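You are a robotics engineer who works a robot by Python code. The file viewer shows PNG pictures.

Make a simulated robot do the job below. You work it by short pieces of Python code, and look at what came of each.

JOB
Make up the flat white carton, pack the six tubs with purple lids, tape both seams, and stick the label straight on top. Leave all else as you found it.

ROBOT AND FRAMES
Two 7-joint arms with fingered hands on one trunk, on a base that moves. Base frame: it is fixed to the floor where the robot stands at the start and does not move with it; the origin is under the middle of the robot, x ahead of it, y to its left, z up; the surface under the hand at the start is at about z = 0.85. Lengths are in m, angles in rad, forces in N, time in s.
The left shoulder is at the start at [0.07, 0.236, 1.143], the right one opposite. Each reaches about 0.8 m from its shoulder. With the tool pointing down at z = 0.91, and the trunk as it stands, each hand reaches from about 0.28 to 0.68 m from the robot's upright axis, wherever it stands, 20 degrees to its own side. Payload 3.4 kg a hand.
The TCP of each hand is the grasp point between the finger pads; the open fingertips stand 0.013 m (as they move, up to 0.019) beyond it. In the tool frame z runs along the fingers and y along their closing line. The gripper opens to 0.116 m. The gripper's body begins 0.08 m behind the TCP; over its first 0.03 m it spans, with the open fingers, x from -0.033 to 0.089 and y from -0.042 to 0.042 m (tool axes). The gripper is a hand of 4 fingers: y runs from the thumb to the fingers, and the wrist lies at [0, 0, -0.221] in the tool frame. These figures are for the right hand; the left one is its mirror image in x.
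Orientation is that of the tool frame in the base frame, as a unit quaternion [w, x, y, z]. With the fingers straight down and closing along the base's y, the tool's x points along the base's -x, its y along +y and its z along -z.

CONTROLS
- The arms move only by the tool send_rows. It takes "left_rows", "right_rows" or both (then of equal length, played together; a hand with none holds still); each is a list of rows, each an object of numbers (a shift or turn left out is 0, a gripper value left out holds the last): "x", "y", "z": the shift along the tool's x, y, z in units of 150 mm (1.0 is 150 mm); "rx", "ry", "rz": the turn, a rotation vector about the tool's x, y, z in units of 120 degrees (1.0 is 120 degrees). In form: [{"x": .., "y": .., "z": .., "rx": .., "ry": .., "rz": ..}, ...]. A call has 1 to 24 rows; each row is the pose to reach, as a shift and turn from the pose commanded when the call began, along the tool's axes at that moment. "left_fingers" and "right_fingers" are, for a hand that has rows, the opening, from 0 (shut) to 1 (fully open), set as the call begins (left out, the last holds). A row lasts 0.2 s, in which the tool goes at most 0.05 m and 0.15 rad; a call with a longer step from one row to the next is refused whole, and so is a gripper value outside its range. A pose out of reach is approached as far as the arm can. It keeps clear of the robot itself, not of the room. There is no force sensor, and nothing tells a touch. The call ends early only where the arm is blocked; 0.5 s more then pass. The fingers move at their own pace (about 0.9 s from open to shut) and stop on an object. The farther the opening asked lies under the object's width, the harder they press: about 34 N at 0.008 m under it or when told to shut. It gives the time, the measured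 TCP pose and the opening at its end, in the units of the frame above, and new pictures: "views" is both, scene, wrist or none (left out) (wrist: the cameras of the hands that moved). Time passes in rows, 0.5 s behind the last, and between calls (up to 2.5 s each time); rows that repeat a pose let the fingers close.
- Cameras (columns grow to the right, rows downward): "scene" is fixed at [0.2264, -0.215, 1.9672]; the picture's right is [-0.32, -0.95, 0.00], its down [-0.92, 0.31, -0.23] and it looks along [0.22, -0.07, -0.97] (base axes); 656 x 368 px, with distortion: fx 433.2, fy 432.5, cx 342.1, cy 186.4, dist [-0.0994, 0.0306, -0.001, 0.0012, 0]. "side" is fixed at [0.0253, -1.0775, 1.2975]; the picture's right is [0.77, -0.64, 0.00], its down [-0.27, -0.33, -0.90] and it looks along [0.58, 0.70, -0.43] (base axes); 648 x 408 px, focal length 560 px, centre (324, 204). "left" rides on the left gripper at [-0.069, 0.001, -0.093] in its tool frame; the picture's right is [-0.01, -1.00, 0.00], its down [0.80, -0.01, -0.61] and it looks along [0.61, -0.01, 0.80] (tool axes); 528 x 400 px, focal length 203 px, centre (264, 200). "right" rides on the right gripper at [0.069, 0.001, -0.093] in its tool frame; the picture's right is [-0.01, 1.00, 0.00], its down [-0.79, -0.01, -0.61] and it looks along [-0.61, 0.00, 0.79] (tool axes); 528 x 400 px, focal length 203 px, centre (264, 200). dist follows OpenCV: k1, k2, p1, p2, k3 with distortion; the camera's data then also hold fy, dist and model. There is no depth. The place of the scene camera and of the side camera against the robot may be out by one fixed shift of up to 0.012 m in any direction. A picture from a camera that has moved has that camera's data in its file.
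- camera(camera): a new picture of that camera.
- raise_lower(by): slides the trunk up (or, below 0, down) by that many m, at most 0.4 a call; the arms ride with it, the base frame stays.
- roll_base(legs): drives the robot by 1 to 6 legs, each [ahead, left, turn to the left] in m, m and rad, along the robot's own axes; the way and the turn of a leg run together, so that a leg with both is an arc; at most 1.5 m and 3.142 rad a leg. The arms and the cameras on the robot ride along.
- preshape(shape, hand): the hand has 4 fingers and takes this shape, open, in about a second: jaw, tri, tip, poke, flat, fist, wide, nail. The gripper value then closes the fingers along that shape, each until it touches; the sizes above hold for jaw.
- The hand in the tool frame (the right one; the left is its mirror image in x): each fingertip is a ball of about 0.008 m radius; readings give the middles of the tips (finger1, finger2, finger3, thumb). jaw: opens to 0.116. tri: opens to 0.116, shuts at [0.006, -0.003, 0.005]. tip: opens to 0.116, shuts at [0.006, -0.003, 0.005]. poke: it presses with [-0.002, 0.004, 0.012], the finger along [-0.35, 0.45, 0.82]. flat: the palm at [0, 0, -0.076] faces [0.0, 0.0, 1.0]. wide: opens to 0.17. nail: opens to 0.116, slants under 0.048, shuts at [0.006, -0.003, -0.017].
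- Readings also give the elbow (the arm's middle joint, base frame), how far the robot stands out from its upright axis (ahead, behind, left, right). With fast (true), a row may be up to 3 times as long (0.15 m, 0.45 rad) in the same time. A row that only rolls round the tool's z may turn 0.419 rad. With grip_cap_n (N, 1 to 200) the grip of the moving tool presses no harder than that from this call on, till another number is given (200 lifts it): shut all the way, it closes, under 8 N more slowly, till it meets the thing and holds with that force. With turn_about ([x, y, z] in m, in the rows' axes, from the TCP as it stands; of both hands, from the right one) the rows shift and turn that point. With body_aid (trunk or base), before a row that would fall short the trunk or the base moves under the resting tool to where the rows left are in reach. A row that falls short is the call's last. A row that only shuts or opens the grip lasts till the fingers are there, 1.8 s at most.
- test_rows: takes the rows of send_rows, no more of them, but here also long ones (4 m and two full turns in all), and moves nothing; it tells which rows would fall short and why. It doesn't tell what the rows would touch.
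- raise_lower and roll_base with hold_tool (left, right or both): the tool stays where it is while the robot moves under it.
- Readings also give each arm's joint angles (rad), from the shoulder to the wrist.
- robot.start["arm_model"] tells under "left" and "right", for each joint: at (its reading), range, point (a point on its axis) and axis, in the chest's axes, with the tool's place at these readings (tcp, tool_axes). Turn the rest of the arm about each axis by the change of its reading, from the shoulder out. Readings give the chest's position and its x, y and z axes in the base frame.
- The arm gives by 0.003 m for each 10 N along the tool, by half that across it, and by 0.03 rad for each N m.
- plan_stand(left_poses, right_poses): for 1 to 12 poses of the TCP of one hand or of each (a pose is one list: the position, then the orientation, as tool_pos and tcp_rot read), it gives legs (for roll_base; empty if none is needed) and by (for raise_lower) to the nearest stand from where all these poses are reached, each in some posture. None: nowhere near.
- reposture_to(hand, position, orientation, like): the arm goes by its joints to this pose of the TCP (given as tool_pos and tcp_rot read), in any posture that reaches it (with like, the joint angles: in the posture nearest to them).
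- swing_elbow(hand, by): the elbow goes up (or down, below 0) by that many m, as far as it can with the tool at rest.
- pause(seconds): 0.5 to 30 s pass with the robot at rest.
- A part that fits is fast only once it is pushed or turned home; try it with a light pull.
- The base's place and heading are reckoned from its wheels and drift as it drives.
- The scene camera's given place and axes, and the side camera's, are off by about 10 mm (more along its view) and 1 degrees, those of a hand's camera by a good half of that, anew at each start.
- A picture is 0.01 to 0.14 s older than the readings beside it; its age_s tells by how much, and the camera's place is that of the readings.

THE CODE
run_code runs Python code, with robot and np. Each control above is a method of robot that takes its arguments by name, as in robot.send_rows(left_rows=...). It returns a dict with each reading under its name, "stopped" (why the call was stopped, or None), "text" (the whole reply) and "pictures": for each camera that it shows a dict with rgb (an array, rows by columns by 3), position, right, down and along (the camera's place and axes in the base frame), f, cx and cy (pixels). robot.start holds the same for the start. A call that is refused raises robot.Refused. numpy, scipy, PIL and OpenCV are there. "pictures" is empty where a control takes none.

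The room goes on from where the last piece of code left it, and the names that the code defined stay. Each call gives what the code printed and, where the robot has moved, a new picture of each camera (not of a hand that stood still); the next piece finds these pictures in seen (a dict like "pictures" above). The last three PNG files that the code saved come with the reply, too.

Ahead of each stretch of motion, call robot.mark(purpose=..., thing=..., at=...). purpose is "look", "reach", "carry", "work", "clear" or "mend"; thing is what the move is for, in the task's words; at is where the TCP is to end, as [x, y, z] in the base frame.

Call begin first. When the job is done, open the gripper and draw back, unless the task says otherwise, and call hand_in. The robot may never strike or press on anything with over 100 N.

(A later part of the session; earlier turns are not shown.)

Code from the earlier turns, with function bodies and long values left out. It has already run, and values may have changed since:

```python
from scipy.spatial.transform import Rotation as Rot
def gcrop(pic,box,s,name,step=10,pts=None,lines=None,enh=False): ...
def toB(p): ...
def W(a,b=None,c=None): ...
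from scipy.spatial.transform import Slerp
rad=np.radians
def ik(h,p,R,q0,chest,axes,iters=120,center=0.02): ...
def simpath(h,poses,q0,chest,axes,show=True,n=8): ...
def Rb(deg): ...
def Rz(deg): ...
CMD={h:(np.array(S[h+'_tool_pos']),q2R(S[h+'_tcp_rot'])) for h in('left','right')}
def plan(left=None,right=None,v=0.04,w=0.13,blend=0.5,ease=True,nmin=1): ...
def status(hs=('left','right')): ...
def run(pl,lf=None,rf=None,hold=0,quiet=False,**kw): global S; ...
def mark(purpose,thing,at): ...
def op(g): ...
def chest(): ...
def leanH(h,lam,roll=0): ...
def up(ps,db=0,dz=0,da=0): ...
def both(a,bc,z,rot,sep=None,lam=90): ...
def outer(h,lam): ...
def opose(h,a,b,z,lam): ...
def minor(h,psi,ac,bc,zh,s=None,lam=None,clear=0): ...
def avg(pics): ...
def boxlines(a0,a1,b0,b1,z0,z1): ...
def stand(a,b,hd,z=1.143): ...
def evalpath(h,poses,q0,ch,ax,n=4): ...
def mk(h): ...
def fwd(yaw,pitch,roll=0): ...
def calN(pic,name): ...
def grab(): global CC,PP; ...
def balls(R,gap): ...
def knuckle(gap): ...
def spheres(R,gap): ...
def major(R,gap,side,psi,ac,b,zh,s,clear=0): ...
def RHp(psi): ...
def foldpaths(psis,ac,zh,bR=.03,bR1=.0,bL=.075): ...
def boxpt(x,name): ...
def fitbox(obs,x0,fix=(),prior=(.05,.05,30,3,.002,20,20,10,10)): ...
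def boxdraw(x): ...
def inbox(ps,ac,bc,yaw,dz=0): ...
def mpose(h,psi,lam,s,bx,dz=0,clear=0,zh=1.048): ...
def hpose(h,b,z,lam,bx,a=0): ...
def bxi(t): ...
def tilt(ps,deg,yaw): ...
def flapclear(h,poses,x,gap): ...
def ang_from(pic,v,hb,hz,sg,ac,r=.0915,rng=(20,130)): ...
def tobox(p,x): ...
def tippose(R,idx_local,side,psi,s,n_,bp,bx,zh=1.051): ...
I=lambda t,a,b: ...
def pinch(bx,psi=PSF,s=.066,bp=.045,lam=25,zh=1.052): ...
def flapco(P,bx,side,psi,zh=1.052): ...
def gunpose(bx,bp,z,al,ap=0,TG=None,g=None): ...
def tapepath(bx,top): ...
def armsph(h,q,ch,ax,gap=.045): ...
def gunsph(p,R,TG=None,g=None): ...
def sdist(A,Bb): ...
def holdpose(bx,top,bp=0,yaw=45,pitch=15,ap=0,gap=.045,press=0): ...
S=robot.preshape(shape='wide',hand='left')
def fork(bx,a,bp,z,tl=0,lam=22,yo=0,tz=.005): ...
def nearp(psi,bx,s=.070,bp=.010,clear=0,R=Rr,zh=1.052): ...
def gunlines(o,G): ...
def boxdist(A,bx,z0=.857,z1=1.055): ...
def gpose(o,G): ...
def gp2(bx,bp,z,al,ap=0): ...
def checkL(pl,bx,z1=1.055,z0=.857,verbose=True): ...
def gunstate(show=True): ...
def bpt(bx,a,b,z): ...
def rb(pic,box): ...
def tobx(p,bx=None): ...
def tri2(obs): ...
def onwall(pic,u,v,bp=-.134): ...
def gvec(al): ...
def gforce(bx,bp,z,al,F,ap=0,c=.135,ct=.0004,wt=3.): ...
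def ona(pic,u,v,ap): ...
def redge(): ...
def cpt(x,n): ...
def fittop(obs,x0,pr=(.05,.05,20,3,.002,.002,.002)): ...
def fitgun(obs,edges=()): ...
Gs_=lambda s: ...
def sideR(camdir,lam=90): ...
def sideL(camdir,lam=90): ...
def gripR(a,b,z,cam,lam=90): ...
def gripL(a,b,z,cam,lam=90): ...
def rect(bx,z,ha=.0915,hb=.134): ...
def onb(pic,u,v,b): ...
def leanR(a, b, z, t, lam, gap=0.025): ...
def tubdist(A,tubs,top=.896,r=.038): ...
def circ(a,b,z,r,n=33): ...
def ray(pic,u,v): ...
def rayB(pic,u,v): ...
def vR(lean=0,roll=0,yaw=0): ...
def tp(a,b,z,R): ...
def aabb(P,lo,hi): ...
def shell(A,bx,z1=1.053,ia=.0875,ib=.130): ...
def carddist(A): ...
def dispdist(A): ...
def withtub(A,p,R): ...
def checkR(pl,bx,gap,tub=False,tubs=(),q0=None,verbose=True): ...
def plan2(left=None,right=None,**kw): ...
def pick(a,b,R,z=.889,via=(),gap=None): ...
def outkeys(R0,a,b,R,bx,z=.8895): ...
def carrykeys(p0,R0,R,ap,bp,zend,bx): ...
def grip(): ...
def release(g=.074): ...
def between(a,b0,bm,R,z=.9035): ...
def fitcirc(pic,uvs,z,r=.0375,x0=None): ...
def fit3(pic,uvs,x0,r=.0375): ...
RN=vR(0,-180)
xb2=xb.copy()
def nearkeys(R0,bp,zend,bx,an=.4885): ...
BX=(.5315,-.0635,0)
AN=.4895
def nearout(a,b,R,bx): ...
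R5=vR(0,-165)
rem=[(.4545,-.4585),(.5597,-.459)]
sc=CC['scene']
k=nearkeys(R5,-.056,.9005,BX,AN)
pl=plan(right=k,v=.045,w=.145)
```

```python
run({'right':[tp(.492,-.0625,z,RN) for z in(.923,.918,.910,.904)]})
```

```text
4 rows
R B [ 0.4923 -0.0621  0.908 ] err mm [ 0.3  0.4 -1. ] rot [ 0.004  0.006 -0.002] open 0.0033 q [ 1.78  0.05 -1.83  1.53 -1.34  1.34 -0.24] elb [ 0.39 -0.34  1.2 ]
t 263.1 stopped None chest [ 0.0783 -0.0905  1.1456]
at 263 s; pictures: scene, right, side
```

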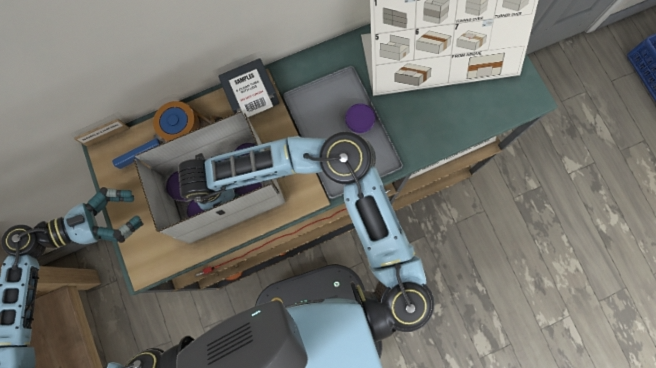

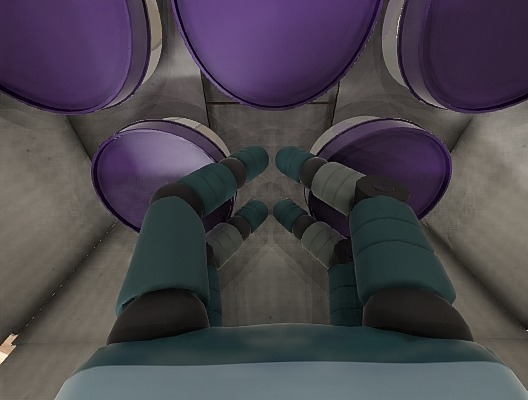

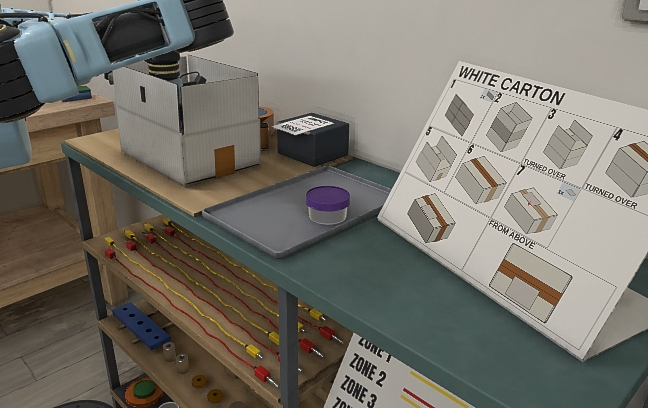

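```python
run({'right':[tp(.4915,-.063,.904,RN),tp(.491,-.0635,.904,RN),tp(.4905,-.0635,.904,RN),tp(.4905,-.0635,.904,RN)]},rf=op(.073))
```

```text
4 rows
R B [ 0.4918 -0.0627  0.9084] err mm [ 1.3  0.8 -0.6] rot [ 0.004  0.006 -0.002] open 0.0726 q [ 1.78  0.06 -1.83  1.53 -1.34  1.34 -0.24] elb [ 0.39 -0.35  1.19]
t 264.7 stopped None chest [ 0.0784 -0.0905  1.1456]
at 265 s; pictures: scene, right, side
```

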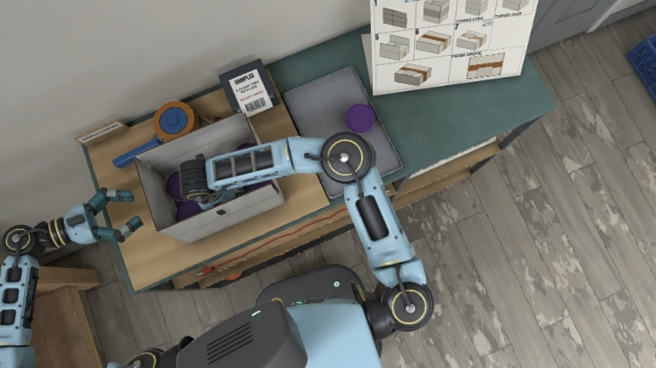

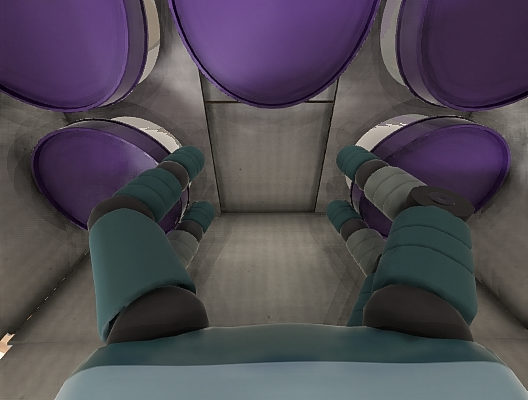

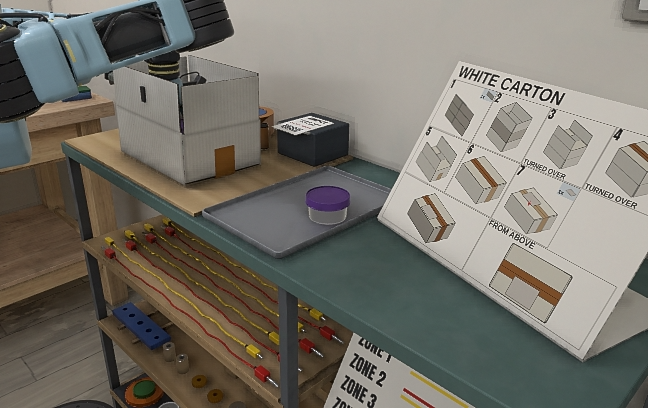

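```python
rem=[(.560,-.4585)]; R6=vR(0,-172)
mark('reach','tub',tp(*rem[0],.8895,R6)[0])
run({'right':[tp(.491,-.0635,.916,RN),tp(.495,-.066,.95,RN)]},quiet=True)
grab(); pcB=CC['right']
gcrop(pcB,(60,20,480,280),2.6,'w.png',step=20,lines=[circ(.4915,b,.910,.0375) for b in(.026,-.152)],enh=True)
k=nearout(*rem[0],R6,BX)
pl=plan(right=k[1:],v=.047,w=.145)
q=checkR(pl,BX,.082,tubs=rem,verbose=False)
run(pl,rf=op(.082))
```

```text
worst {'box': (0.019, 14, 0), 'card': (0.055, 17, 14), 'disp': (0.142, 28, 14), 'tubs': (0.007, 35, 14), 'e': (np.float64(-0.0), 0, 0)} q end [ 1.73  0.98 -1.87  1.53 -1.47  1.4  -0.99]
15 rows
R B [ 0.5604 -0.4582  0.8926] err mm [ 0.4  0.3 -1.9] rot [ 0.002  0.002 -0.002] open 0.0805 q [ 1.7   0.99 -1.83  1.54 -1.49  1.41 -0.99] elb [ 0.28 -0.56  1.16]
t 269.3 stopped None chest [ 0.0778 -0.0921  1.1467]
at 269 s; pictures: scene, right, side, w.png
```

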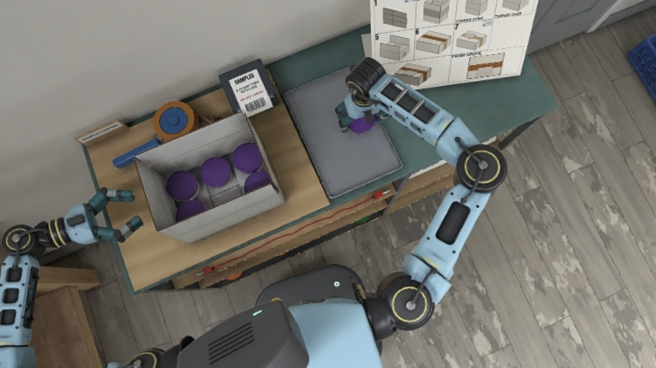

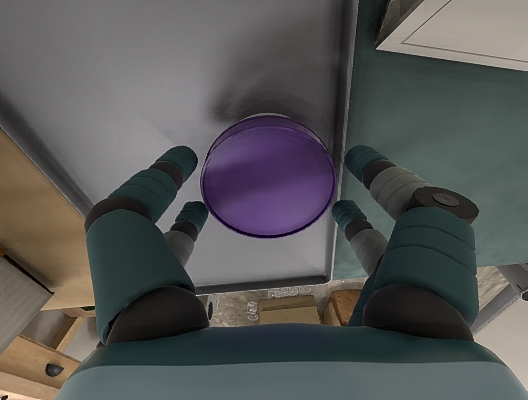

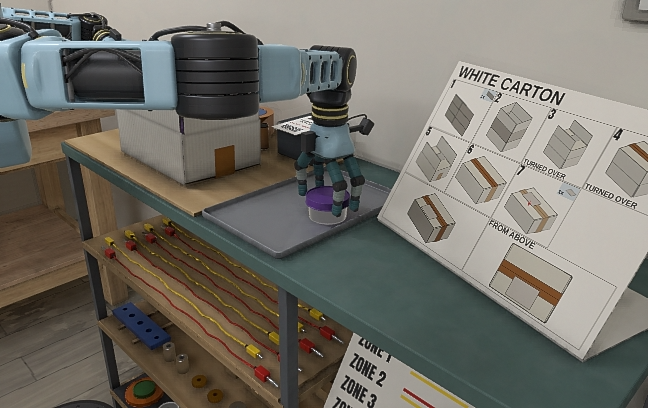

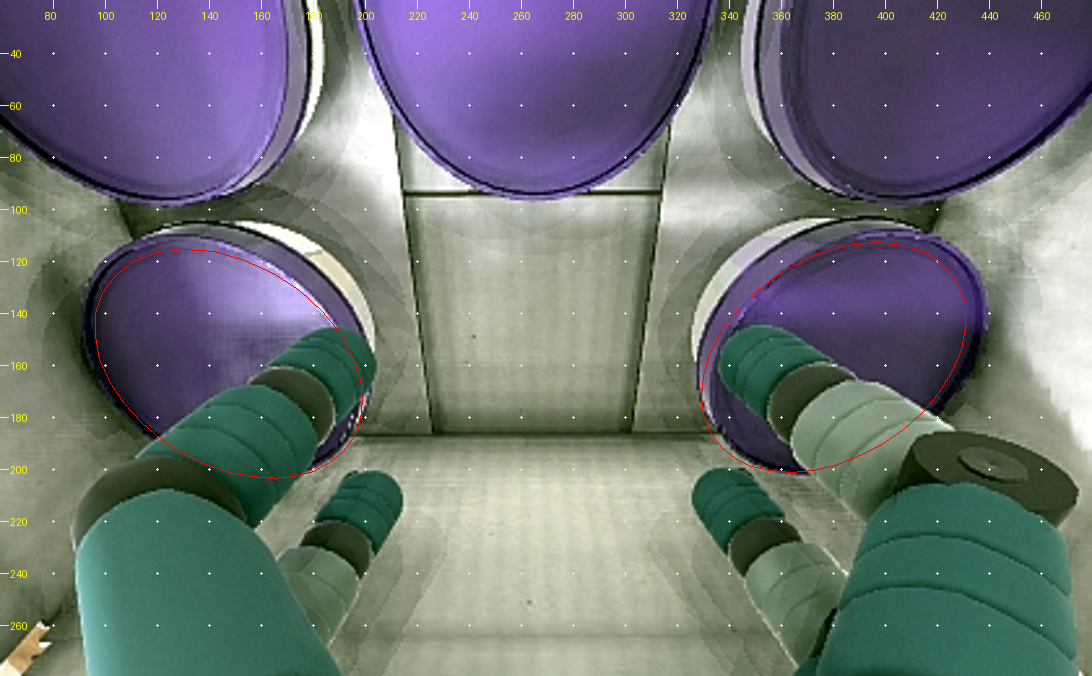

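```python
grip()
k=nearkeys(R6,-.0008,.8975,BX,AN); k[2]=tp(.502,-.098,1.116,RN); k[3]=tp(.501,-.068,1.02,RN); k[4]=tp(AN+.001,-.0643,.955,RN); k.insert(5,tp(AN,-.0643,.92,RN))
pl=plan(right=k,v=.045,w=.145)
pr=pl['right']; print([np.round(toB(p),3) for p,_ in pr[-5:]])
pr=[x for x in pr if not (toB(x[0])[1]>-.1 and x[0][2]<.945)]+[tp(AN,-.0643,z,RN) for z in(.925,.910,.901,.8975)]
q=checkR({'right':pr},BX,.064,tub=True,verbose=False)
print([np.round(toB(p),3) for p,_ in pr[-7:]])
mark('carry','tub',pr[-1][0])
run({'right':pr})
```

```text
opening 0.0652
[array([ 0.501, -0.075,  1.047]), array([ 0.498, -0.067,  1.006]), array([ 0.491, -0.065,  0.964]), array([ 0.49 , -0.064,  0.922]), array([ 0.49 , -0.064,  0.902])]
worst {'box': (0.003, 14, 16), 'card': (0.067, 75, 0), 'disp': (0.147, 28, 0), 'tubs': (9, 0, 0), 'e': (np.float64(-0.0), 0, 0)} q end [ 1.78  0.04 -1.86  1.53 -1.34  1.31 -0.24]
[array([ 0.501, -0.075,  1.047]), array([ 0.498, -0.067,  1.006]), array([ 0.491, -0.065,  0.964]), array([ 0.49 , -0.064,  0.93 ]), array([ 0.49 , -0.064,  0.915]), array([ 0.49 , -0.064,  0.906]), array([ 0.49 , -0.064,  0.902])]
20 rows
R B [ 0.4903 -0.0642  0.9018] err mm [ 0.8  0.1 -0.7] rot [ 0.     0.004 -0.008] open 0.0645 q [ 1.78  0.05 -1.85  1.54 -1.35  1.32 -0.23] elb [ 0.39 -0.35  1.19]
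t 274.8 stopped None chest [ 0.0768 -0.091   1.1459]
at 275 s; pictures: scene, right, side
```

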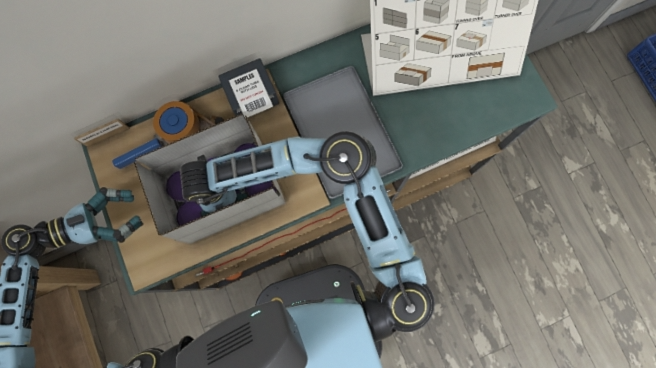

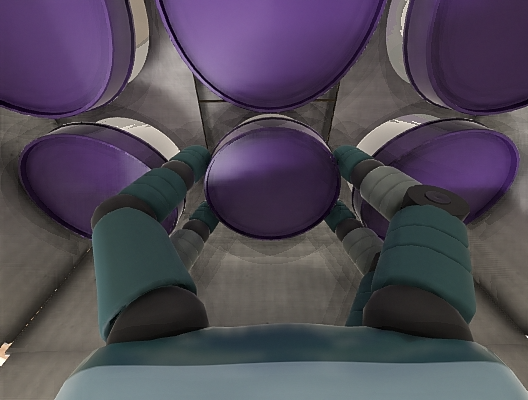

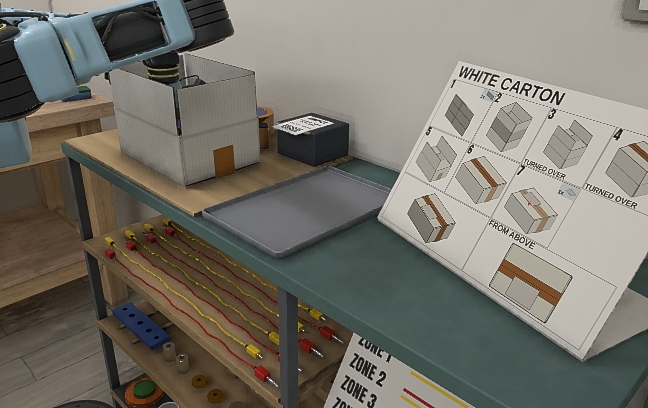

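```python
ZS,ZL=.962,.966
def rfold(psi,bx,ap=-.040,s=.066,clear=0):
    t=rad(psi); c=np.array([-.132,ZS])+s*np.array([np.sin(t),np.cos(t)])+(.010+clear)*np.array([-np.cos(t),np.sin(t)])
    return inbox(tp(ap,c[0]+.066,c[1],RN),*bx)
def lfold(psi,bx,clear=0,ap=.025):
    lam=np.interp(psi,[0,45,104],[72,62,55]); s=np.interp(psi,[0,45,104],[.058,.056,.052])
    p,R=mpose('left',psi,lam,s,bx,clear=clear,zh=ZS); return p+Rz(bx[2])@W(ap,0,0),R
def flapd(A,bx,kind,side,psi):
    "clearance of spheres to a flap; kind 's' short (side -1 right,+1 left) or 'l' long (side -1 near,+1 far)"
    P=np.array([tobx(p,bx) for p in A[0]]); t=rad(psi)
    if kind=='s': r=side*P[:,1]-.132; w=P[:,0]; hw=.0855; z=P[:,2]-ZS
    else: r=side*P[:,0]-.0895; w=P[:,1]; hw=.128; z=P[:,2]-ZL
    s=-r*np.sin(t)+z*np.cos(t); n=r*np.cos(t)+z*np.sin(t)
    D=aabb(np.stack([s,n,w],1),(0,-.002,-hw),(.091,.002,hw))-A[1]; return round(float(D.min()),3),int(D.argmin())
ch,ax=chest(); ql=np.array(S['left_joint angles']); qr=np.array(S['right_joint angles'])
seq=[(0,0),(22,28),(45,66),(70,94),(88,103),(100,104)]
for pr_,pl_ in seq:
    ql=simpath('left',[('',*lfold(pl_,BX))],ql,ch,ax,show=False); qr=simpath('right',[('',*rfold(pr_,BX))],qr,ch,ax,show=False)
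    AL=armsph('left',ql,ch,ax,.008); AR=armsph('right',qr,ch,ax,.116)
    print(pr_,pl_,np.round(ql,2),np.round(qr,2),'LR',sdist(AL,AR),'R-rflap',flapd(AR,BX,'s',-1,pr_),'R-lflap',flapd(AR,BX,'s',1,pl_),'L-lflap',flapd(AL,BX,'s',1,pl_),'R-near',flapd(AR,BX,'l',-1,2),'R-far',flapd(AR,BX,'l',1,0),'L-far',flapd(AL,BX,'l',1,0),'L-near',flapd(AL,BX,'l',-1,0))
```

```text
0 0 [ 0.87  1.35 -0.94  1.69 -0.48  1.19  0.09] [ 1.98  0.32 -1.69  1.66 -1.18  1.55 -0.35] LR (0.14, 17, 23) R-rflap (-0.004, 19) R-lflap (0.132, 23) L-lflap (-0.0, 17) R-near (0.016, 38) R-far (0.072, 15) L-far (0.04, 25) L-near (0.079, 22)
22 28 [ 0.95  1.3  -0.96  1.77 -0.65  1.12  0.27] [ 2.    0.23 -1.71  1.6  -1.15  1.52 -0.34] LR (0.082, 17, 23) R-rflap (-0.0, 29) R-lflap (0.065, 24) L-lflap (-0.0, 29) R-near (0.016, 32) R-far (0.071, 15) L-far (0.017, 28) L-near (0.062, 22)
45 66 [ 1.02  1.24 -1.01  1.82 -0.82  1.09  0.42] [ 1.99  0.15 -1.73  1.55 -1.16  1.5  -0.32] LR (0.038, 17, 23) R-rflap (-0.0, 29) R-lflap (0.01, 35) L-lflap (-0.0, 29) R-near (0.015, 33) R-far (0.062, 15) L-far (0.01, 28) L-near (0.06, 22)
70 94 [ 1.04  1.2  -1.05  1.83 -0.92  1.07  0.48] [ 1.94  0.09 -1.74  1.51 -1.19  1.47 -0.29] LR (0.016, 19, 24) R-rflap (-0.0, 29) R-lflap (0.027, 35) L-lflap (-0.0, 29) R-near (0.014, 43) R-far (0.048, 15) L-far (0.01, 28) L-near (0.06, 34)
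88 103 [ 1.04  1.19 -1.06  1.83 -0.94  1.06  0.49] [ 1.9   0.06 -1.75  1.5  -1.23  1.45 -0.28] LR (0.01, 19, 26) R-rflap (-0.0, 29) R-lflap (0.017, 35) L-lflap (-0.0, 29) R-near (0.008, 14) R-far (0.039, 15) L-far (0.01, 28) L-near (0.06, 34)
100 104 [ 1.04  1.18 -1.06  1.83 -0.95  1.06  0.49] [ 1.86  0.06 -1.75  1.51 -1.27  1.43 -0.27] LR (0.009, 19, 27) R-rflap (-0.0, 29) R-lflap (0.004, 35) L-lflap (-0.0, 29) R-near (0.003, 14) R-far (0.036, 15) L-far (0.01, 28) L-near (0.06, 34)
at 275 s; pictures: none, as the robot has not moved
```

```python
release(.071)
run({'right':[tp(AN,-.0643,.912,RN),tp(AN+.004,-.067,.95,RN)]},quiet=True,grip_cap_n=200)
preR2=rfold(0,BX,clear=.012); preL2=lfold(0,BX,clear=.012)
kR=[tp(.497,-.085,1.04,RN),tp(.497,-.100,1.085,RN),tp(.495,toB(preR2[0])[1]-.004,1.083,RN),preR2]
pl=plan2(left=[preL2],right=kR,v=.035)
q=checkR(pl,BX,.116,verbose=False)
mark('reach','short flaps',preR2[0])
run(pl,lf=.05,rf=1.0)
grab()
gcrop(CC['scene'],(120,100,300,255),5,'s.png',lines=boxdraw(xb2))
gcrop(CC['side'],(95,40,275,200),5,'d.png')
```

```text
worst {'box': (0.007, 20, 7), 'card': (0.359, 17, 7), 'disp': (0.15, 17, 0), 'tubs': (9, 0, 0), 'e': (np.float64(-0.0), 0, 0)} q end [ 1.98  0.36 -1.7   1.69 -1.18  1.55 -0.37]
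8 rows
L B [0.5571 0.1009 1.024 ] err mm [ 0.6 -0.3  2.5] rot [-0.001  0.001 -0.006] open 0.0086 q [ 0.94  1.38 -1.02  1.68 -0.43  1.21  0.06] elb [0.26 0.39 1.11]
R B [ 0.4919 -0.1514  1.033 ] err mm [0.4 0.1 0. ] rot [ 0.002  0.002 -0.008] open 0.1153 q [ 1.97  0.36 -1.68  1.7  -1.19  1.57 -0.35] elb [ 0.36 -0.43  1.25]
t 278.8 stopped None chest [ 0.0782 -0.0907  1.1453]
at 279 s; pictures: scene, right, left, side, s.png, d.png
```

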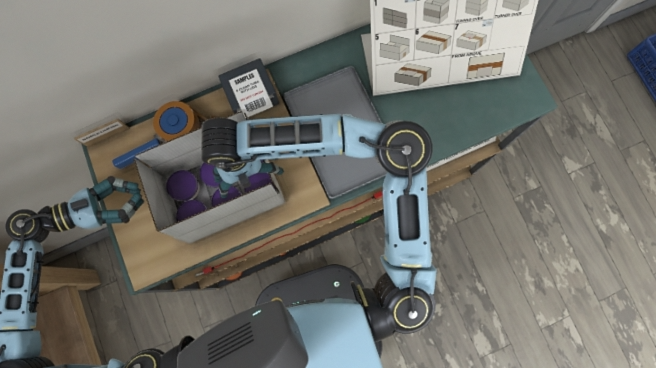

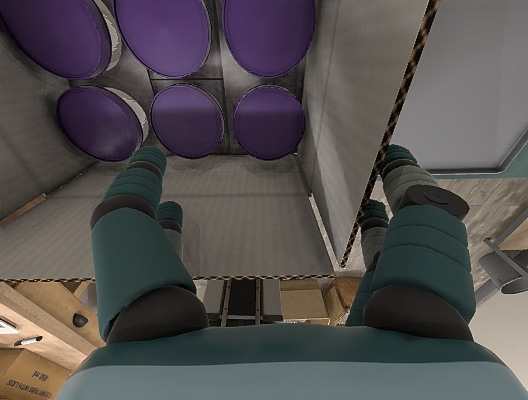

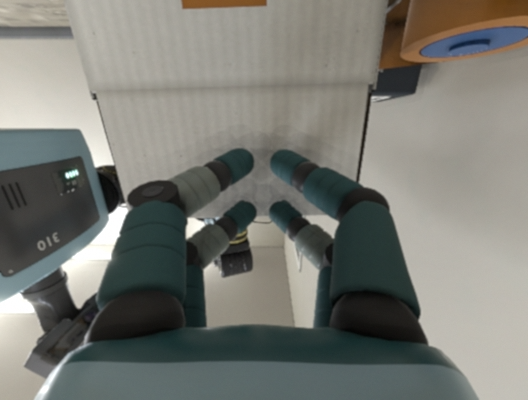

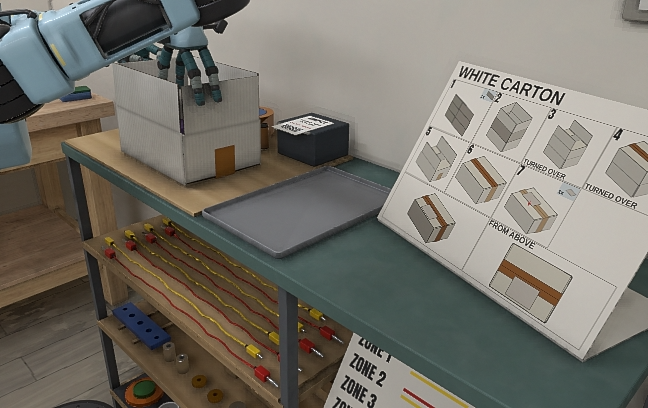

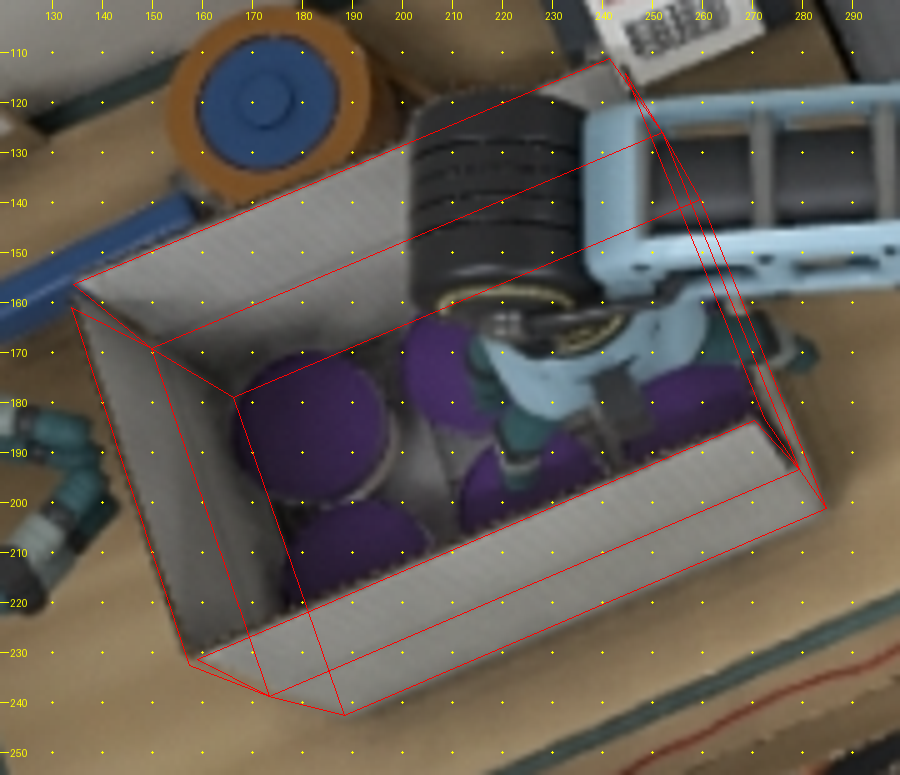

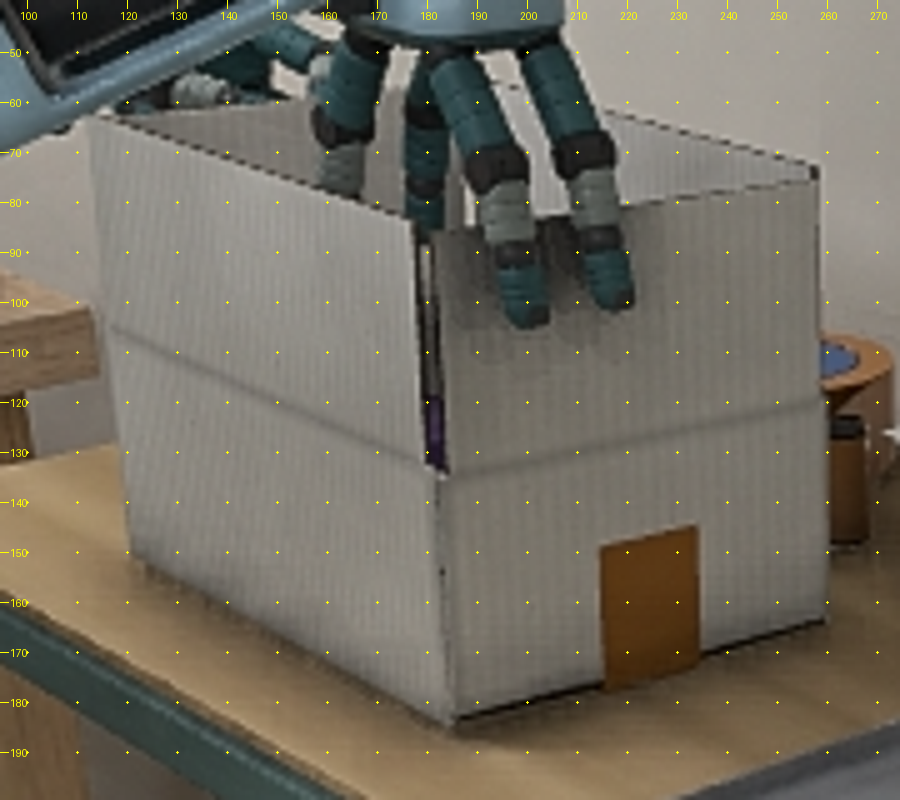

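```python
seq=[(0,0),(12,15),(26,38),(42,66),(58,86),(72,97),(86,103),(98,104)]
pl={'right':[rfold(a,BX) for a,b in seq],'left':[lfold(b,BX) for a,b in seq]}
pl=plan(left=pl['left'],right=pl['right'],v=.02,w=.1)
mark('work','short flaps',pl['right'][-1][0])
run(pl); print(np.round(S['right_fingertips'],4))
```

```text
8 rows
L B [0.5574 0.016  0.9842] err mm [0.9 0.6 5. ] rot [-0.007 -0.003 -0.   ] open 0.0064 q [ 1.08  1.2  -1.11  1.85 -0.92  1.04  0.48] elb [0.3  0.37 1.1 ]
R B [ 0.4913 -0.064   0.967 ] err mm [-0.2 -1.2 -0.7] rot [-0.006  0.002 -0.01 ] open 0.115 q [ 1.87  0.06 -1.75  1.51 -1.26  1.44 -0.25] elb [ 0.38 -0.35  1.22]
t 280.9 stopped None chest [ 0.0772 -0.0902  1.1461]
[[ 0.019   0.0632  0.0045]
 [-0.0188  0.0632  0.0059]
 [-0.0185 -0.0661  0.0048]
 [ 0.0197 -0.0663  0.0044]]
at 281 s; pictures: scene, right, left, side
```

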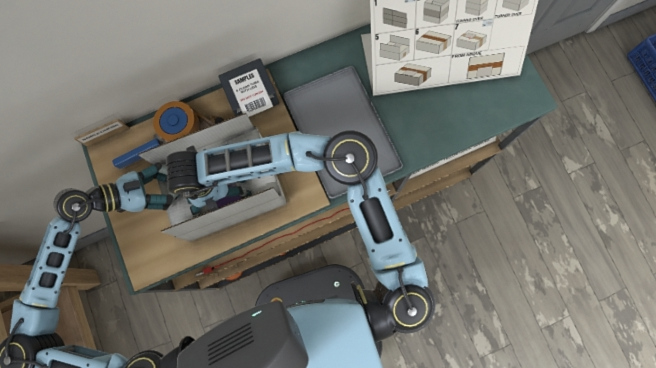

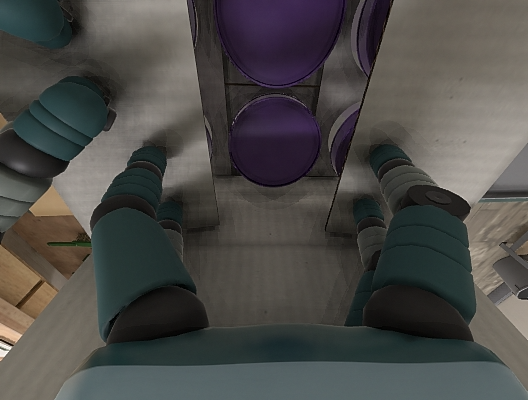

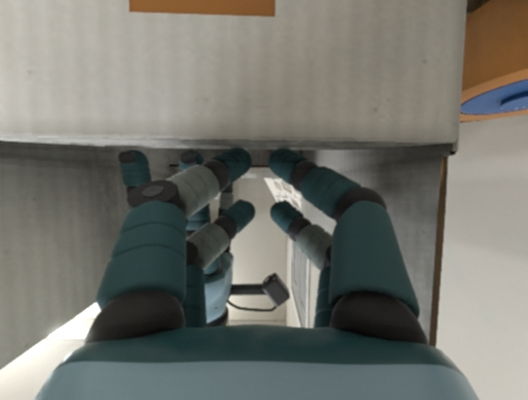

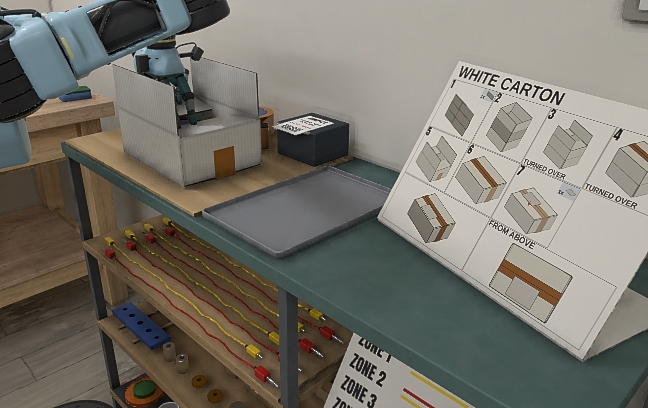

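```python
grab(); sc,sd=CC['scene'],CC['side']
gcrop(sc,(120,100,300,255),5,'s.png',lines=boxdraw(xb2))
gcrop(sd,(95,40,275,200),5,'d.png',lines=boxdraw(xb2))
RF=Rb(6)@leanH('left',30,180); print(np.round([toB(c) for c in RF.T],2))
def farp(psi,bx,s=.068,bp=.060,clear=0,R=RF): return inbox(major(R,.008,1,psi,0,bp,ZL,s,clear),*bx)
R0=CMD['left'][1]; sl=Slerp([0,1],Rot.from_matrix([R0,RF])); print('turn',np.degrees((Rot.from_matrix(R0.T@RF)).magnitude()))
pre=farp(-3,BX,clear=.012)
kL=[(bpt(BX,.027,.112,1.035),sl(.08).as_matrix()),(bpt(BX,.075,.10,1.10),sl(.55).as_matrix()),(pre[0]+W(.004,.008,.05),sl(.95).as_matrix()),pre]
holdR=rfold(93,BX)
pl=plan2(left=kL,right=[holdR],w=.145)
def checkB(pl,bx,gl,gr,psN,psF,psS=95,every=1):
    ch,ax=chest(); ql=np.array(S['left_joint angles']); qr=np.array(S['right_joint angles']); n=len(next(iter(pl.values())))
    for i in range(n):
        el=er=0
        if 'left' in pl: ql,el,_=ik('left',*pl['left'][i],ql,ch,ax,iters=40,center=.005)
        if 'right' in pl: qr,er,_=ik('right',*pl['right'][i],qr,ch,ax,iters=40,center=.005)
        AL=armsph('left',ql,ch,ax,gl); AR=armsph('right',qr,ch,ax,gr); f=lambda x:x[i] if np.ndim(x) else x
        if i%every==0 or i==n-1: print(i,f'e {el:.3f} {er:.3f}',np.round(ql,1),np.round(qr,1),'LR',sdist(AL,AR),'Lfar',flapd(AL,bx,'l',1,f(psF)),'Lnear',flapd(AL,bx,'l',-1,f(psN)),'Rfar',flapd(AR,bx,'l',1,f(psF)),'Rnear',flapd(AR,bx,'l',-1,f(psN)))
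checkB(pl,BX,.008,.116,0,-2)
ps=[0,15,30,45,60,75,85,90]
checkB({'left':[farp(p,BX) for p in ps],'right':[holdR]*len(ps)},BX,.008,.116,0,ps)
```

```text
[[-0.99 -0.    0.1 ]
 [-0.05  0.87 -0.5 ]
 [-0.09 -0.5  -0.86]]
turn 88.81172713427372
0 e 0.000 0.000 [ 1.1  1.2 -1.1  1.8 -0.9  1.1  0.5] [ 1.9  0.1 -1.7  1.5 -1.3  1.4 -0.3] LR (0.019, 18, 27) Lfar (0.009, 40) Lnear (0.06, 22) Rfar (0.04, 15) Rnear (0.008, 14)
1 e 0.000 0.000 [ 1.2  1.2 -1.   1.8 -0.9  1.2  0.4] [ 1.9  0.1 -1.7  1.5 -1.3  1.4 -0.3] LR (0.037, 17, 28) Lfar (0.013, 40) Lnear (0.063, 22) Rfar (0.04, 15) Rnear (0.008, 14)
2 e 0.000 0.000 [ 1.2  1.1 -1.   1.7 -0.9  1.3  0.3] [ 1.9  0.1 -1.7  1.5 -1.3  1.4 -0.3] LR (0.05, 17, 28) Lfar (0.004, 39) Lnear (0.075, 22) Rfar (0.04, 15) Rnear (0.008, 14)
3 e 0.000 0.000 [ 1.3  1.1 -1.   1.6 -0.9  1.4  0.2] [ 1.9  0.1 -1.7  1.5 -1.3  1.4 -0.3] LR (0.059, 17, 42) Lfar (0.005, 38) Lnear (0.088, 22) Rfar (0.04, 15) Rnear (0.008, 14)
4 e 0.000 0.000 [ 1.3  1.  -1.   1.5 -1.   1.5  0.1] [ 1.9  0.1 -1.7  1.5 -1.3  1.4 -0.3] LR (0.062, 23, 15) Lfar (0.007, 36) Lnear (0.101, 22) Rfar (0.04, 15) Rnear (0.008, 14)
5 e 0.000 0.000 [ 1.4  0.9 -1.   1.4 -1.   1.6 -0. ] [ 1.9  0.1 -1.7  1.5 -1.3  1.4 -0.3] LR (0.065, 23, 15) Lfar (0.012, 35) Lnear (0.116, 22) Rfar (0.04, 15) Rnear (0.008, 14)
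6 e 0.000 0.000 [ 1.5  0.8 -1.   1.3 -1.1  1.7 -0.2] [ 1.9  0.1 -1.7  1.5 -1.3  1.4 -0.3] LR (0.067, 23, 15) Lfar (0.014, 29) Lnear (0.13, 22) Rfar (0.04, 15) Rnear (0.008, 14)
7 e 0.000 0.000 [ 1.5  0.8 -1.1  1.3 -1.1  1.7 -0.3] [ 1.9  0.1 -1.7  1.5 -1.3  1.4 -0.3] LR (0.068, 23, 15) Lfar (0.015, 29) Lnear (0.145, 22) Rfar (0.04, 15) Rnear (0.008, 14)
8 e 0.000 0.000 [ 1.5  0.7 -1.1  1.1 -1.2  1.7 -0.5] [ 1.9  0.1 -1.7  1.5 -1.3  1.4 -0.3] LR (0.069, 23, 15) Lfar (0.023, 29) Lnear (0.158, 5) Rfar (0.04, 15) Rnear (0.008, 14)
9 e 0.000 0.000 [ 1.6  0.6 -1.1  1.  -1.2  1.8 -0.6] [ 1.9  0.1 -1.7  1.5 -1.3  1.4 -0.3] LR (0.072, 23, 15) Lfar (0.024, 17) Lnear (0.144, 5) Rfar (0.04, 15) Rnear (0.008, 14)
10 e 0.000 0.000 [ 1.6  0.5 -1.1  0.9 -1.3  1.8 -0.8] [ 1.9  0.1 -1.7  1.5 -1.3  1.4 -0.3] LR (0.077, 23, 15) Lfar (0.024, 17) Lnear (0.131, 5) Rfar (0.04, 15) Rnear (0.008, 14)
11 e 0.000 0.000 [ 1.6  0.5 -1.2  1.  -1.3  1.7 -0.9] [ 1.9  0.1 -1.7  1.5 -1.3  1.4 -0.3] LR (0.072, 24, 15) Lfar (0.015, 19) Lnear (0.126, 5) Rfar (0.04, 15) Rnear (0.008, 14)
12 e 0.000 0.000 [ 1.5  0.6 -1.2  1.  -1.3  1.7 -0.9] [ 1.9  0.1 -1.7  1.5 -1.3  1.4 -0.3] LR (0.07, 25, 15) Lfar (0.014, 22) Lnear (0.125, 5) Rfar (0.04, 15) Rnear (0.008, 14)
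0 e 0.000 0.000 [ 1.5  0.6 -1.1  1.2 -1.3  1.7 -0.8] [ 1.9  0.1 -1.7  1.5 -1.3  1.4 -0.3] LR (0.055, 25, 15) Lfar (0.0, 22) Lnear (0.134, 5) Rfar (0.037, 15) Rnear (0.008, 14)
1 e 0.000 0.000 [ 1.5  0.7 -1.1  1.3 -1.3  1.6 -0.8] [ 1.9  0.1 -1.7  1.5 -1.3  1.4 -0.3] LR (0.041, 25, 15) Lfar (-0.0, 17) Lnear (0.142, 7) Rfar (0.016, 15) Rnear (0.008, 14)
2 e 0.000 0.000 [ 1.4  0.7 -1.1  1.4 -1.3  1.6 -0.7] [ 1.9  0.1 -1.7  1.5 -1.3  1.4 -0.3] LR (0.028, 26, 15) Lfar (-0.0, 17) Lnear (0.144, 22) Rfar (0.008, 15) Rnear (0.008, 14)
3 e 0.000 0.000 [ 1.4  0.8 -1.1  1.5 -1.3  1.6 -0.7] [ 1.9  0.1 -1.7  1.5 -1.3  1.4 -0.3] LR (0.019, 27, 15) Lfar (-0.0, 17) Lnear (0.128, 22) Rfar (0.019, 15) Rnear (0.008, 14)
4 e 0.000 0.000 [ 1.4  0.8 -1.1  1.6 -1.3  1.5 -0.7] [ 1.9  0.1 -1.7  1.5 -1.3  1.4 -0.3] LR (0.013, 28, 15) Lfar (-0.0, 17) Lnear (0.115, 22) Rfar (0.021, 27) Rnear (0.008, 14)
5 e 0.000 0.000 [ 1.4  0.9 -1.1  1.6 -1.3  1.5 -0.7] [ 1.9  0.1 -1.7  1.5 -1.3  1.4 -0.3] LR (0.013, 28, 15) Lfar (-0.0, 17) Lnear (0.104, 14) Rfar (0.013, 25) Rnear (0.008, 14)
6 e 0.000 0.000 [ 1.3  0.9 -1.2  1.7 -1.3  1.5 -0.7] [ 1.9  0.1 -1.7  1.5 -1.3  1.4 -0.3] LR (0.018, 28, 15) Lfar (-0.0, 29) Lnear (0.099, 14) Rfar (0.012, 24) Rnear (0.008, 14)
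7 e 0.000 0.000 [ 1.3  0.9 -1.2  1.7 -1.3  1.5 -0.7] [ 1.9  0.1 -1.7  1.5 -1.3  1.4 -0.3] LR (0.019, 28, 15) Lfar (-0.0, 29) Lnear (0.097, 14) Rfar (0.012, 23) Rnear (0.008, 14)
at 281 s; pictures: s.png, d.png
```

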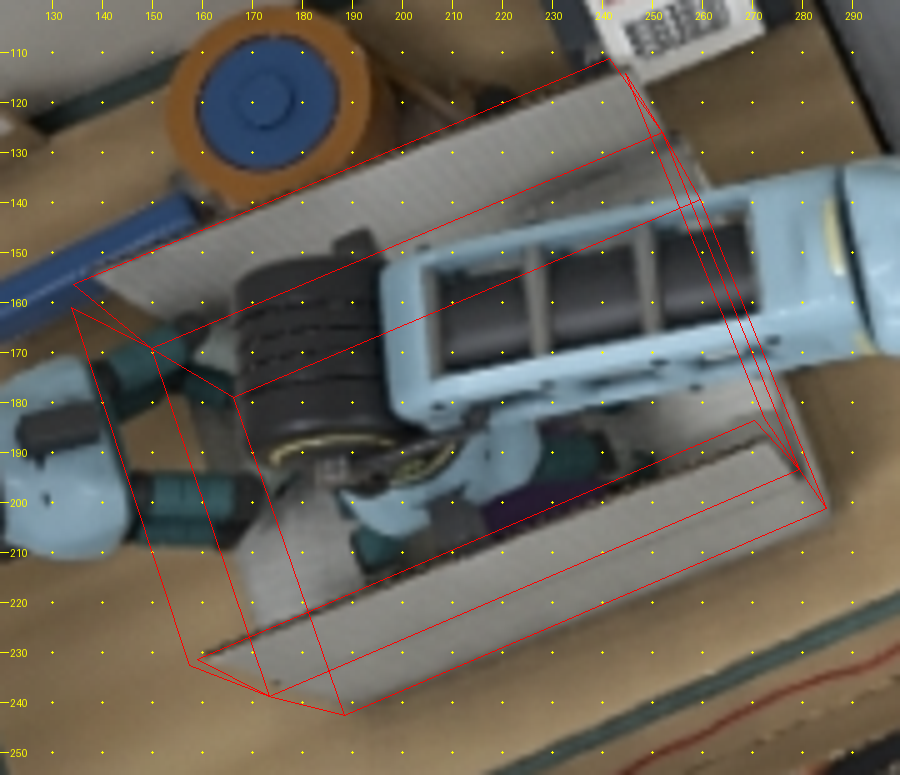

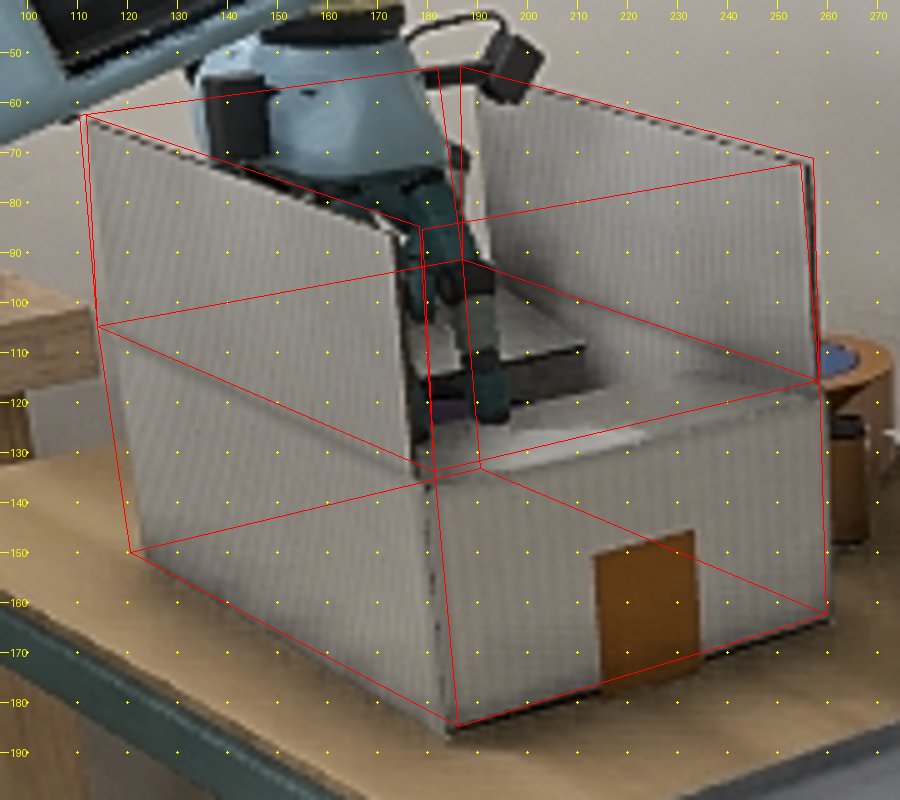

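```python
xb3=fitbox([(sc,'tFR',240.5,113),(sc,'tFL',137.5,154.5),(sc,'tNR',273,187),(sc,'tNL',159.5,231),(sd,'tNR',173.5,86),(sd,'tFR',255.5,72.5),(sd,'tFL',189.5,54),(sd,'wNR',184,186.5),(sd,'wFR',260,163),(sd,'hNR',178.5,135),(sd,'tNL',112,63),(sc,'wNR',285.5,203.5),(sc,'wNL',190,242)],[.53,-.067,-1,0,.966,0,0,0,0],prior=(.05,.05,30,.5,.01,20,20,10,10))
BX=(xb3[0]+.001,xb3[1],xb3[2]); print(BX)
pre=farp(-2,BX,clear=.012,bp=.066)
R0=CMD['left'][1]; sl=Slerp([0,1],Rot.from_matrix([R0,pre[1]]))
kL=[(bpt(BX,.024,.116,1.045),sl(.10).as_matrix()),(bpt(BX,.066,.105,1.105),sl(.55).as_matrix()),(pre[0]+W(.006,.008,.052),sl(.95).as_matrix()),pre]
holdR=up(CMD['right'],dz=.004)
pl=plan2(left=kL,right=[holdR],w=.145)
checkB(pl,BX,.008,.116,0,-1,every=2)
```

```text
box [ 0.5283 -0.067  -1.9271  0.0135  0.9661  1.1624 -3.0415  0.      0.    ] res px [ 4.5 -0.  -1.   0.  -0.4  0.3  0.2  0.3  0.6  0.   0.8 -0.  -0.6 -0.7 -0.3 -0.2 -0.8  1.2  0.2  0.2 -0.   0.   0.6 -0.2 -1.4 -0.7]
(np.float64(0.5293366475769202), np.float64(-0.06696668590994855), np.float64(-1.9270604686076709))
0 e 0.000 0.000 [ 1.1  1.2 -1.1  1.8 -0.9  1.1  0.5] [ 1.9  0.1 -1.7  1.5 -1.3  1.4 -0.3] LR (0.017, 18, 28) Lfar (0.012, 40) Lnear (0.058, 22) Rfar (0.036, 15) Rnear (0.01, 14)
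2 e 0.000 0.000 [ 1.2  1.2 -1.   1.7 -0.9  1.3  0.3] [ 1.9  0.1 -1.7  1.5 -1.3  1.4 -0.3] LR (0.05, 17, 42) Lfar (0.014, 39) Lnear (0.069, 22) Rfar (0.036, 15) Rnear (0.01, 14)
4 e 0.000 0.000 [ 1.3  1.  -1.   1.6 -1.   1.5  0.1] [ 1.9  0.1 -1.7  1.5 -1.3  1.4 -0.3] LR (0.062, 23, 15) Lfar (0.014, 36) Lnear (0.092, 22) Rfar (0.036, 15) Rnear (0.01, 14)
6 e 0.000 0.000 [ 1.4  0.9 -1.   1.4 -1.   1.6 -0.1] [ 1.9  0.1 -1.7  1.5 -1.3  1.4 -0.3] LR (0.066, 23, 15) Lfar (0.023, 29) Lnear (0.118, 22) Rfar (0.036, 15) Rnear (0.01, 14)
8 e 0.000 0.000 [ 1.5  0.7 -1.1  1.2 -1.1  1.7 -0.4] [ 1.9  0.1 -1.7  1.5 -1.3  1.4 -0.3] LR (0.067, 23, 15) Lfar (0.019, 29) Lnear (0.147, 22) Rfar (0.036, 15) Rnear (0.01, 14)
10 e 0.000 0.000 [ 1.6  0.6 -1.1  1.  -1.2  1.8 -0.7] [ 1.9  0.1 -1.7  1.5 -1.3  1.4 -0.3] LR (0.073, 23, 15) Lfar (0.027, 17) Lnear (0.139, 5) Rfar (0.036, 15) Rnear (0.01, 14)
12 e 0.000 0.000 [ 1.6  0.5 -1.2  1.  -1.3  1.7 -0.9] [ 1.9  0.1 -1.7  1.5 -1.3  1.4 -0.3] LR (0.07, 24, 15) Lfar (0.015, 19) Lnear (0.123, 5) Rfar (0.036, 15) Rnear (0.01, 14)
13 e 0.000 0.000 [ 1.5  0.5 -1.2  1.  -1.3  1.7 -0.9] [ 1.9  0.1 -1.7  1.5 -1.3  1.4 -0.3] LR (0.067, 25, 15) Lfar (0.014, 22) Lnear (0.123, 5) Rfar (0.036, 15) Rnear (0.01, 14)
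at 281 s; pictures: none, as the robot has not moved
```

```python
mark('reach','far long flap',pre[0])
run(pl)
```

```text
14 rows
L B [ 0.6669 -0.0045  1.0433] err mm [0.7 1.  1.9] rot [-0.002  0.001  0.001] open 0.0077 q [ 1.5   0.54 -1.1   1.05 -1.35  1.7  -0.91] elb [0.43 0.23 1.14]
R B [ 0.493  -0.0598  0.973 ] err mm [1.5 2.9 1.3] rot [ 0.002  0.002 -0.006] open 0.115 q [ 1.88  0.06 -1.74  1.52 -1.25  1.44 -0.25] elb [ 0.39 -0.35  1.22]
t 284.3 stopped None chest [ 0.0775 -0.0901  1.1466]
at 284 s; pictures: scene, right, left, side
```

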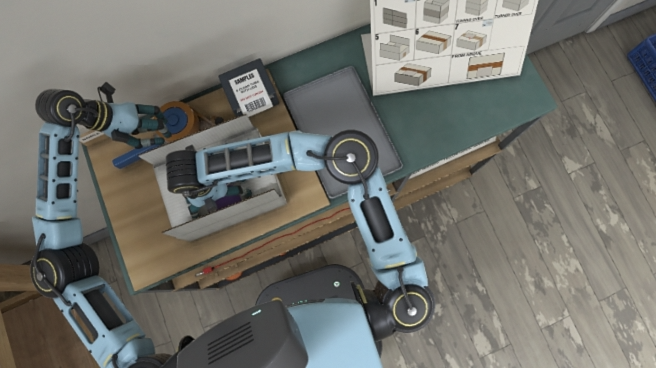

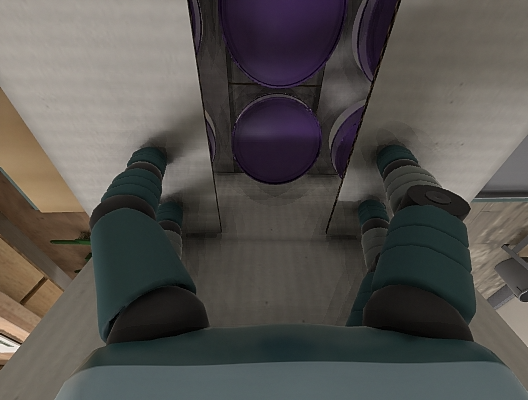

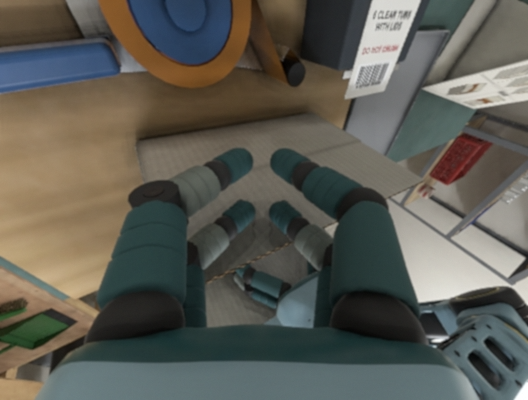

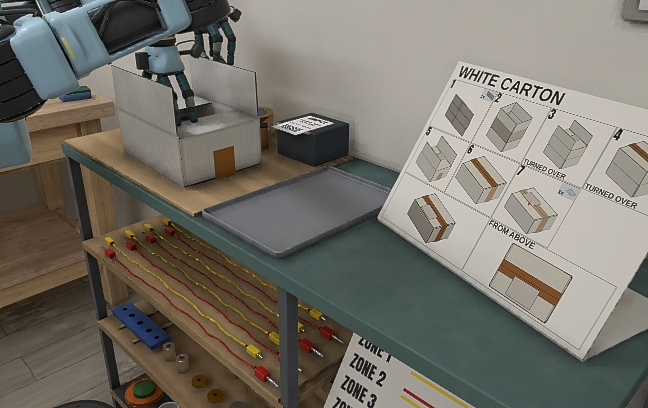

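```python
BX=(.529,-.065,-1.9)
mark('work','far long flap',farp(90,BX,bp=.066)[0])
run({'left':[farp(p,BX,bp=.066) for p in(0,12,26,40)]})
status(['right'])
```

```text
4 rows
L B [0.6056 0.0006 1.0362] err mm [1.1 2.  3.4] rot [-0.     0.     0.004] open 0.0079 q [ 1.41  0.75 -1.08  1.47 -1.29  1.62 -0.73] elb [0.4  0.28 1.13]
t 285.7 stopped None chest [ 0.0782 -0.0891  1.1481]
R B [ 0.4927 -0.0598  0.9729] err mm [1.2 2.9 1.2] rot [ 0.002  0.004 -0.006] open 0.1157 q [ 1.88  0.06 -1.74  1.52 -1.26  1.44 -0.25] elb [ 0.38 -0.35  1.22]
t 285.7 stopped None chest [ 0.0782 -0.0891  1.1481]
at 286 s; pictures: scene, left, side
```

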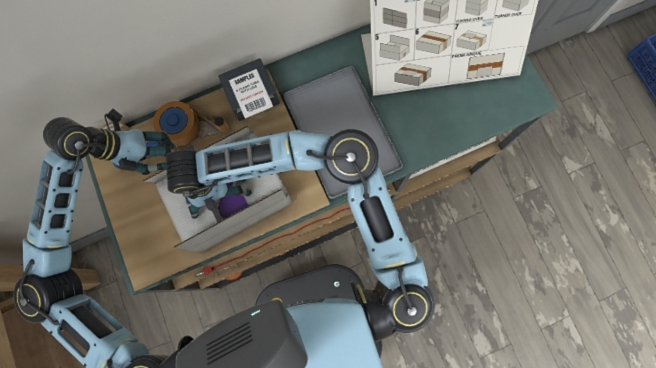

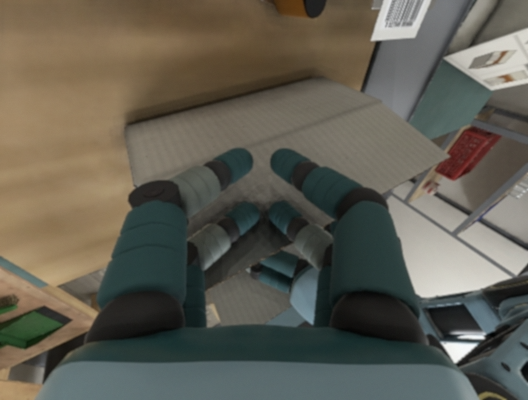

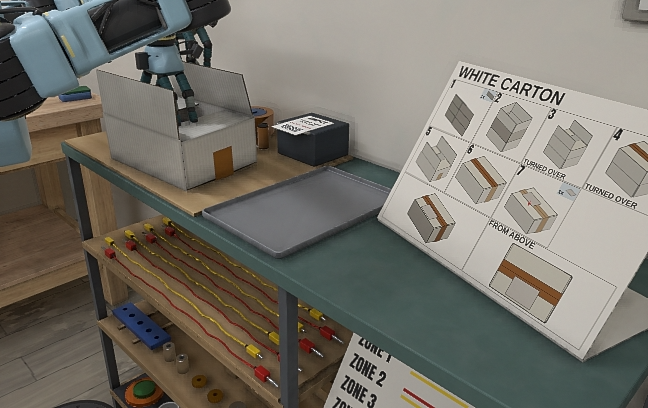

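```python
grab(); sc,sd=CC['scene'],CC['side']
gcrop(sc,(120,100,310,265),5,'s.png')
gcrop(sd,(85,40,275,200),5,'d.png')
gcrop(CC['right'],(0,0,528,400),2,'w.png',step=40)
```

```text
at 286 s; pictures: s.png, d.png, w.png
```

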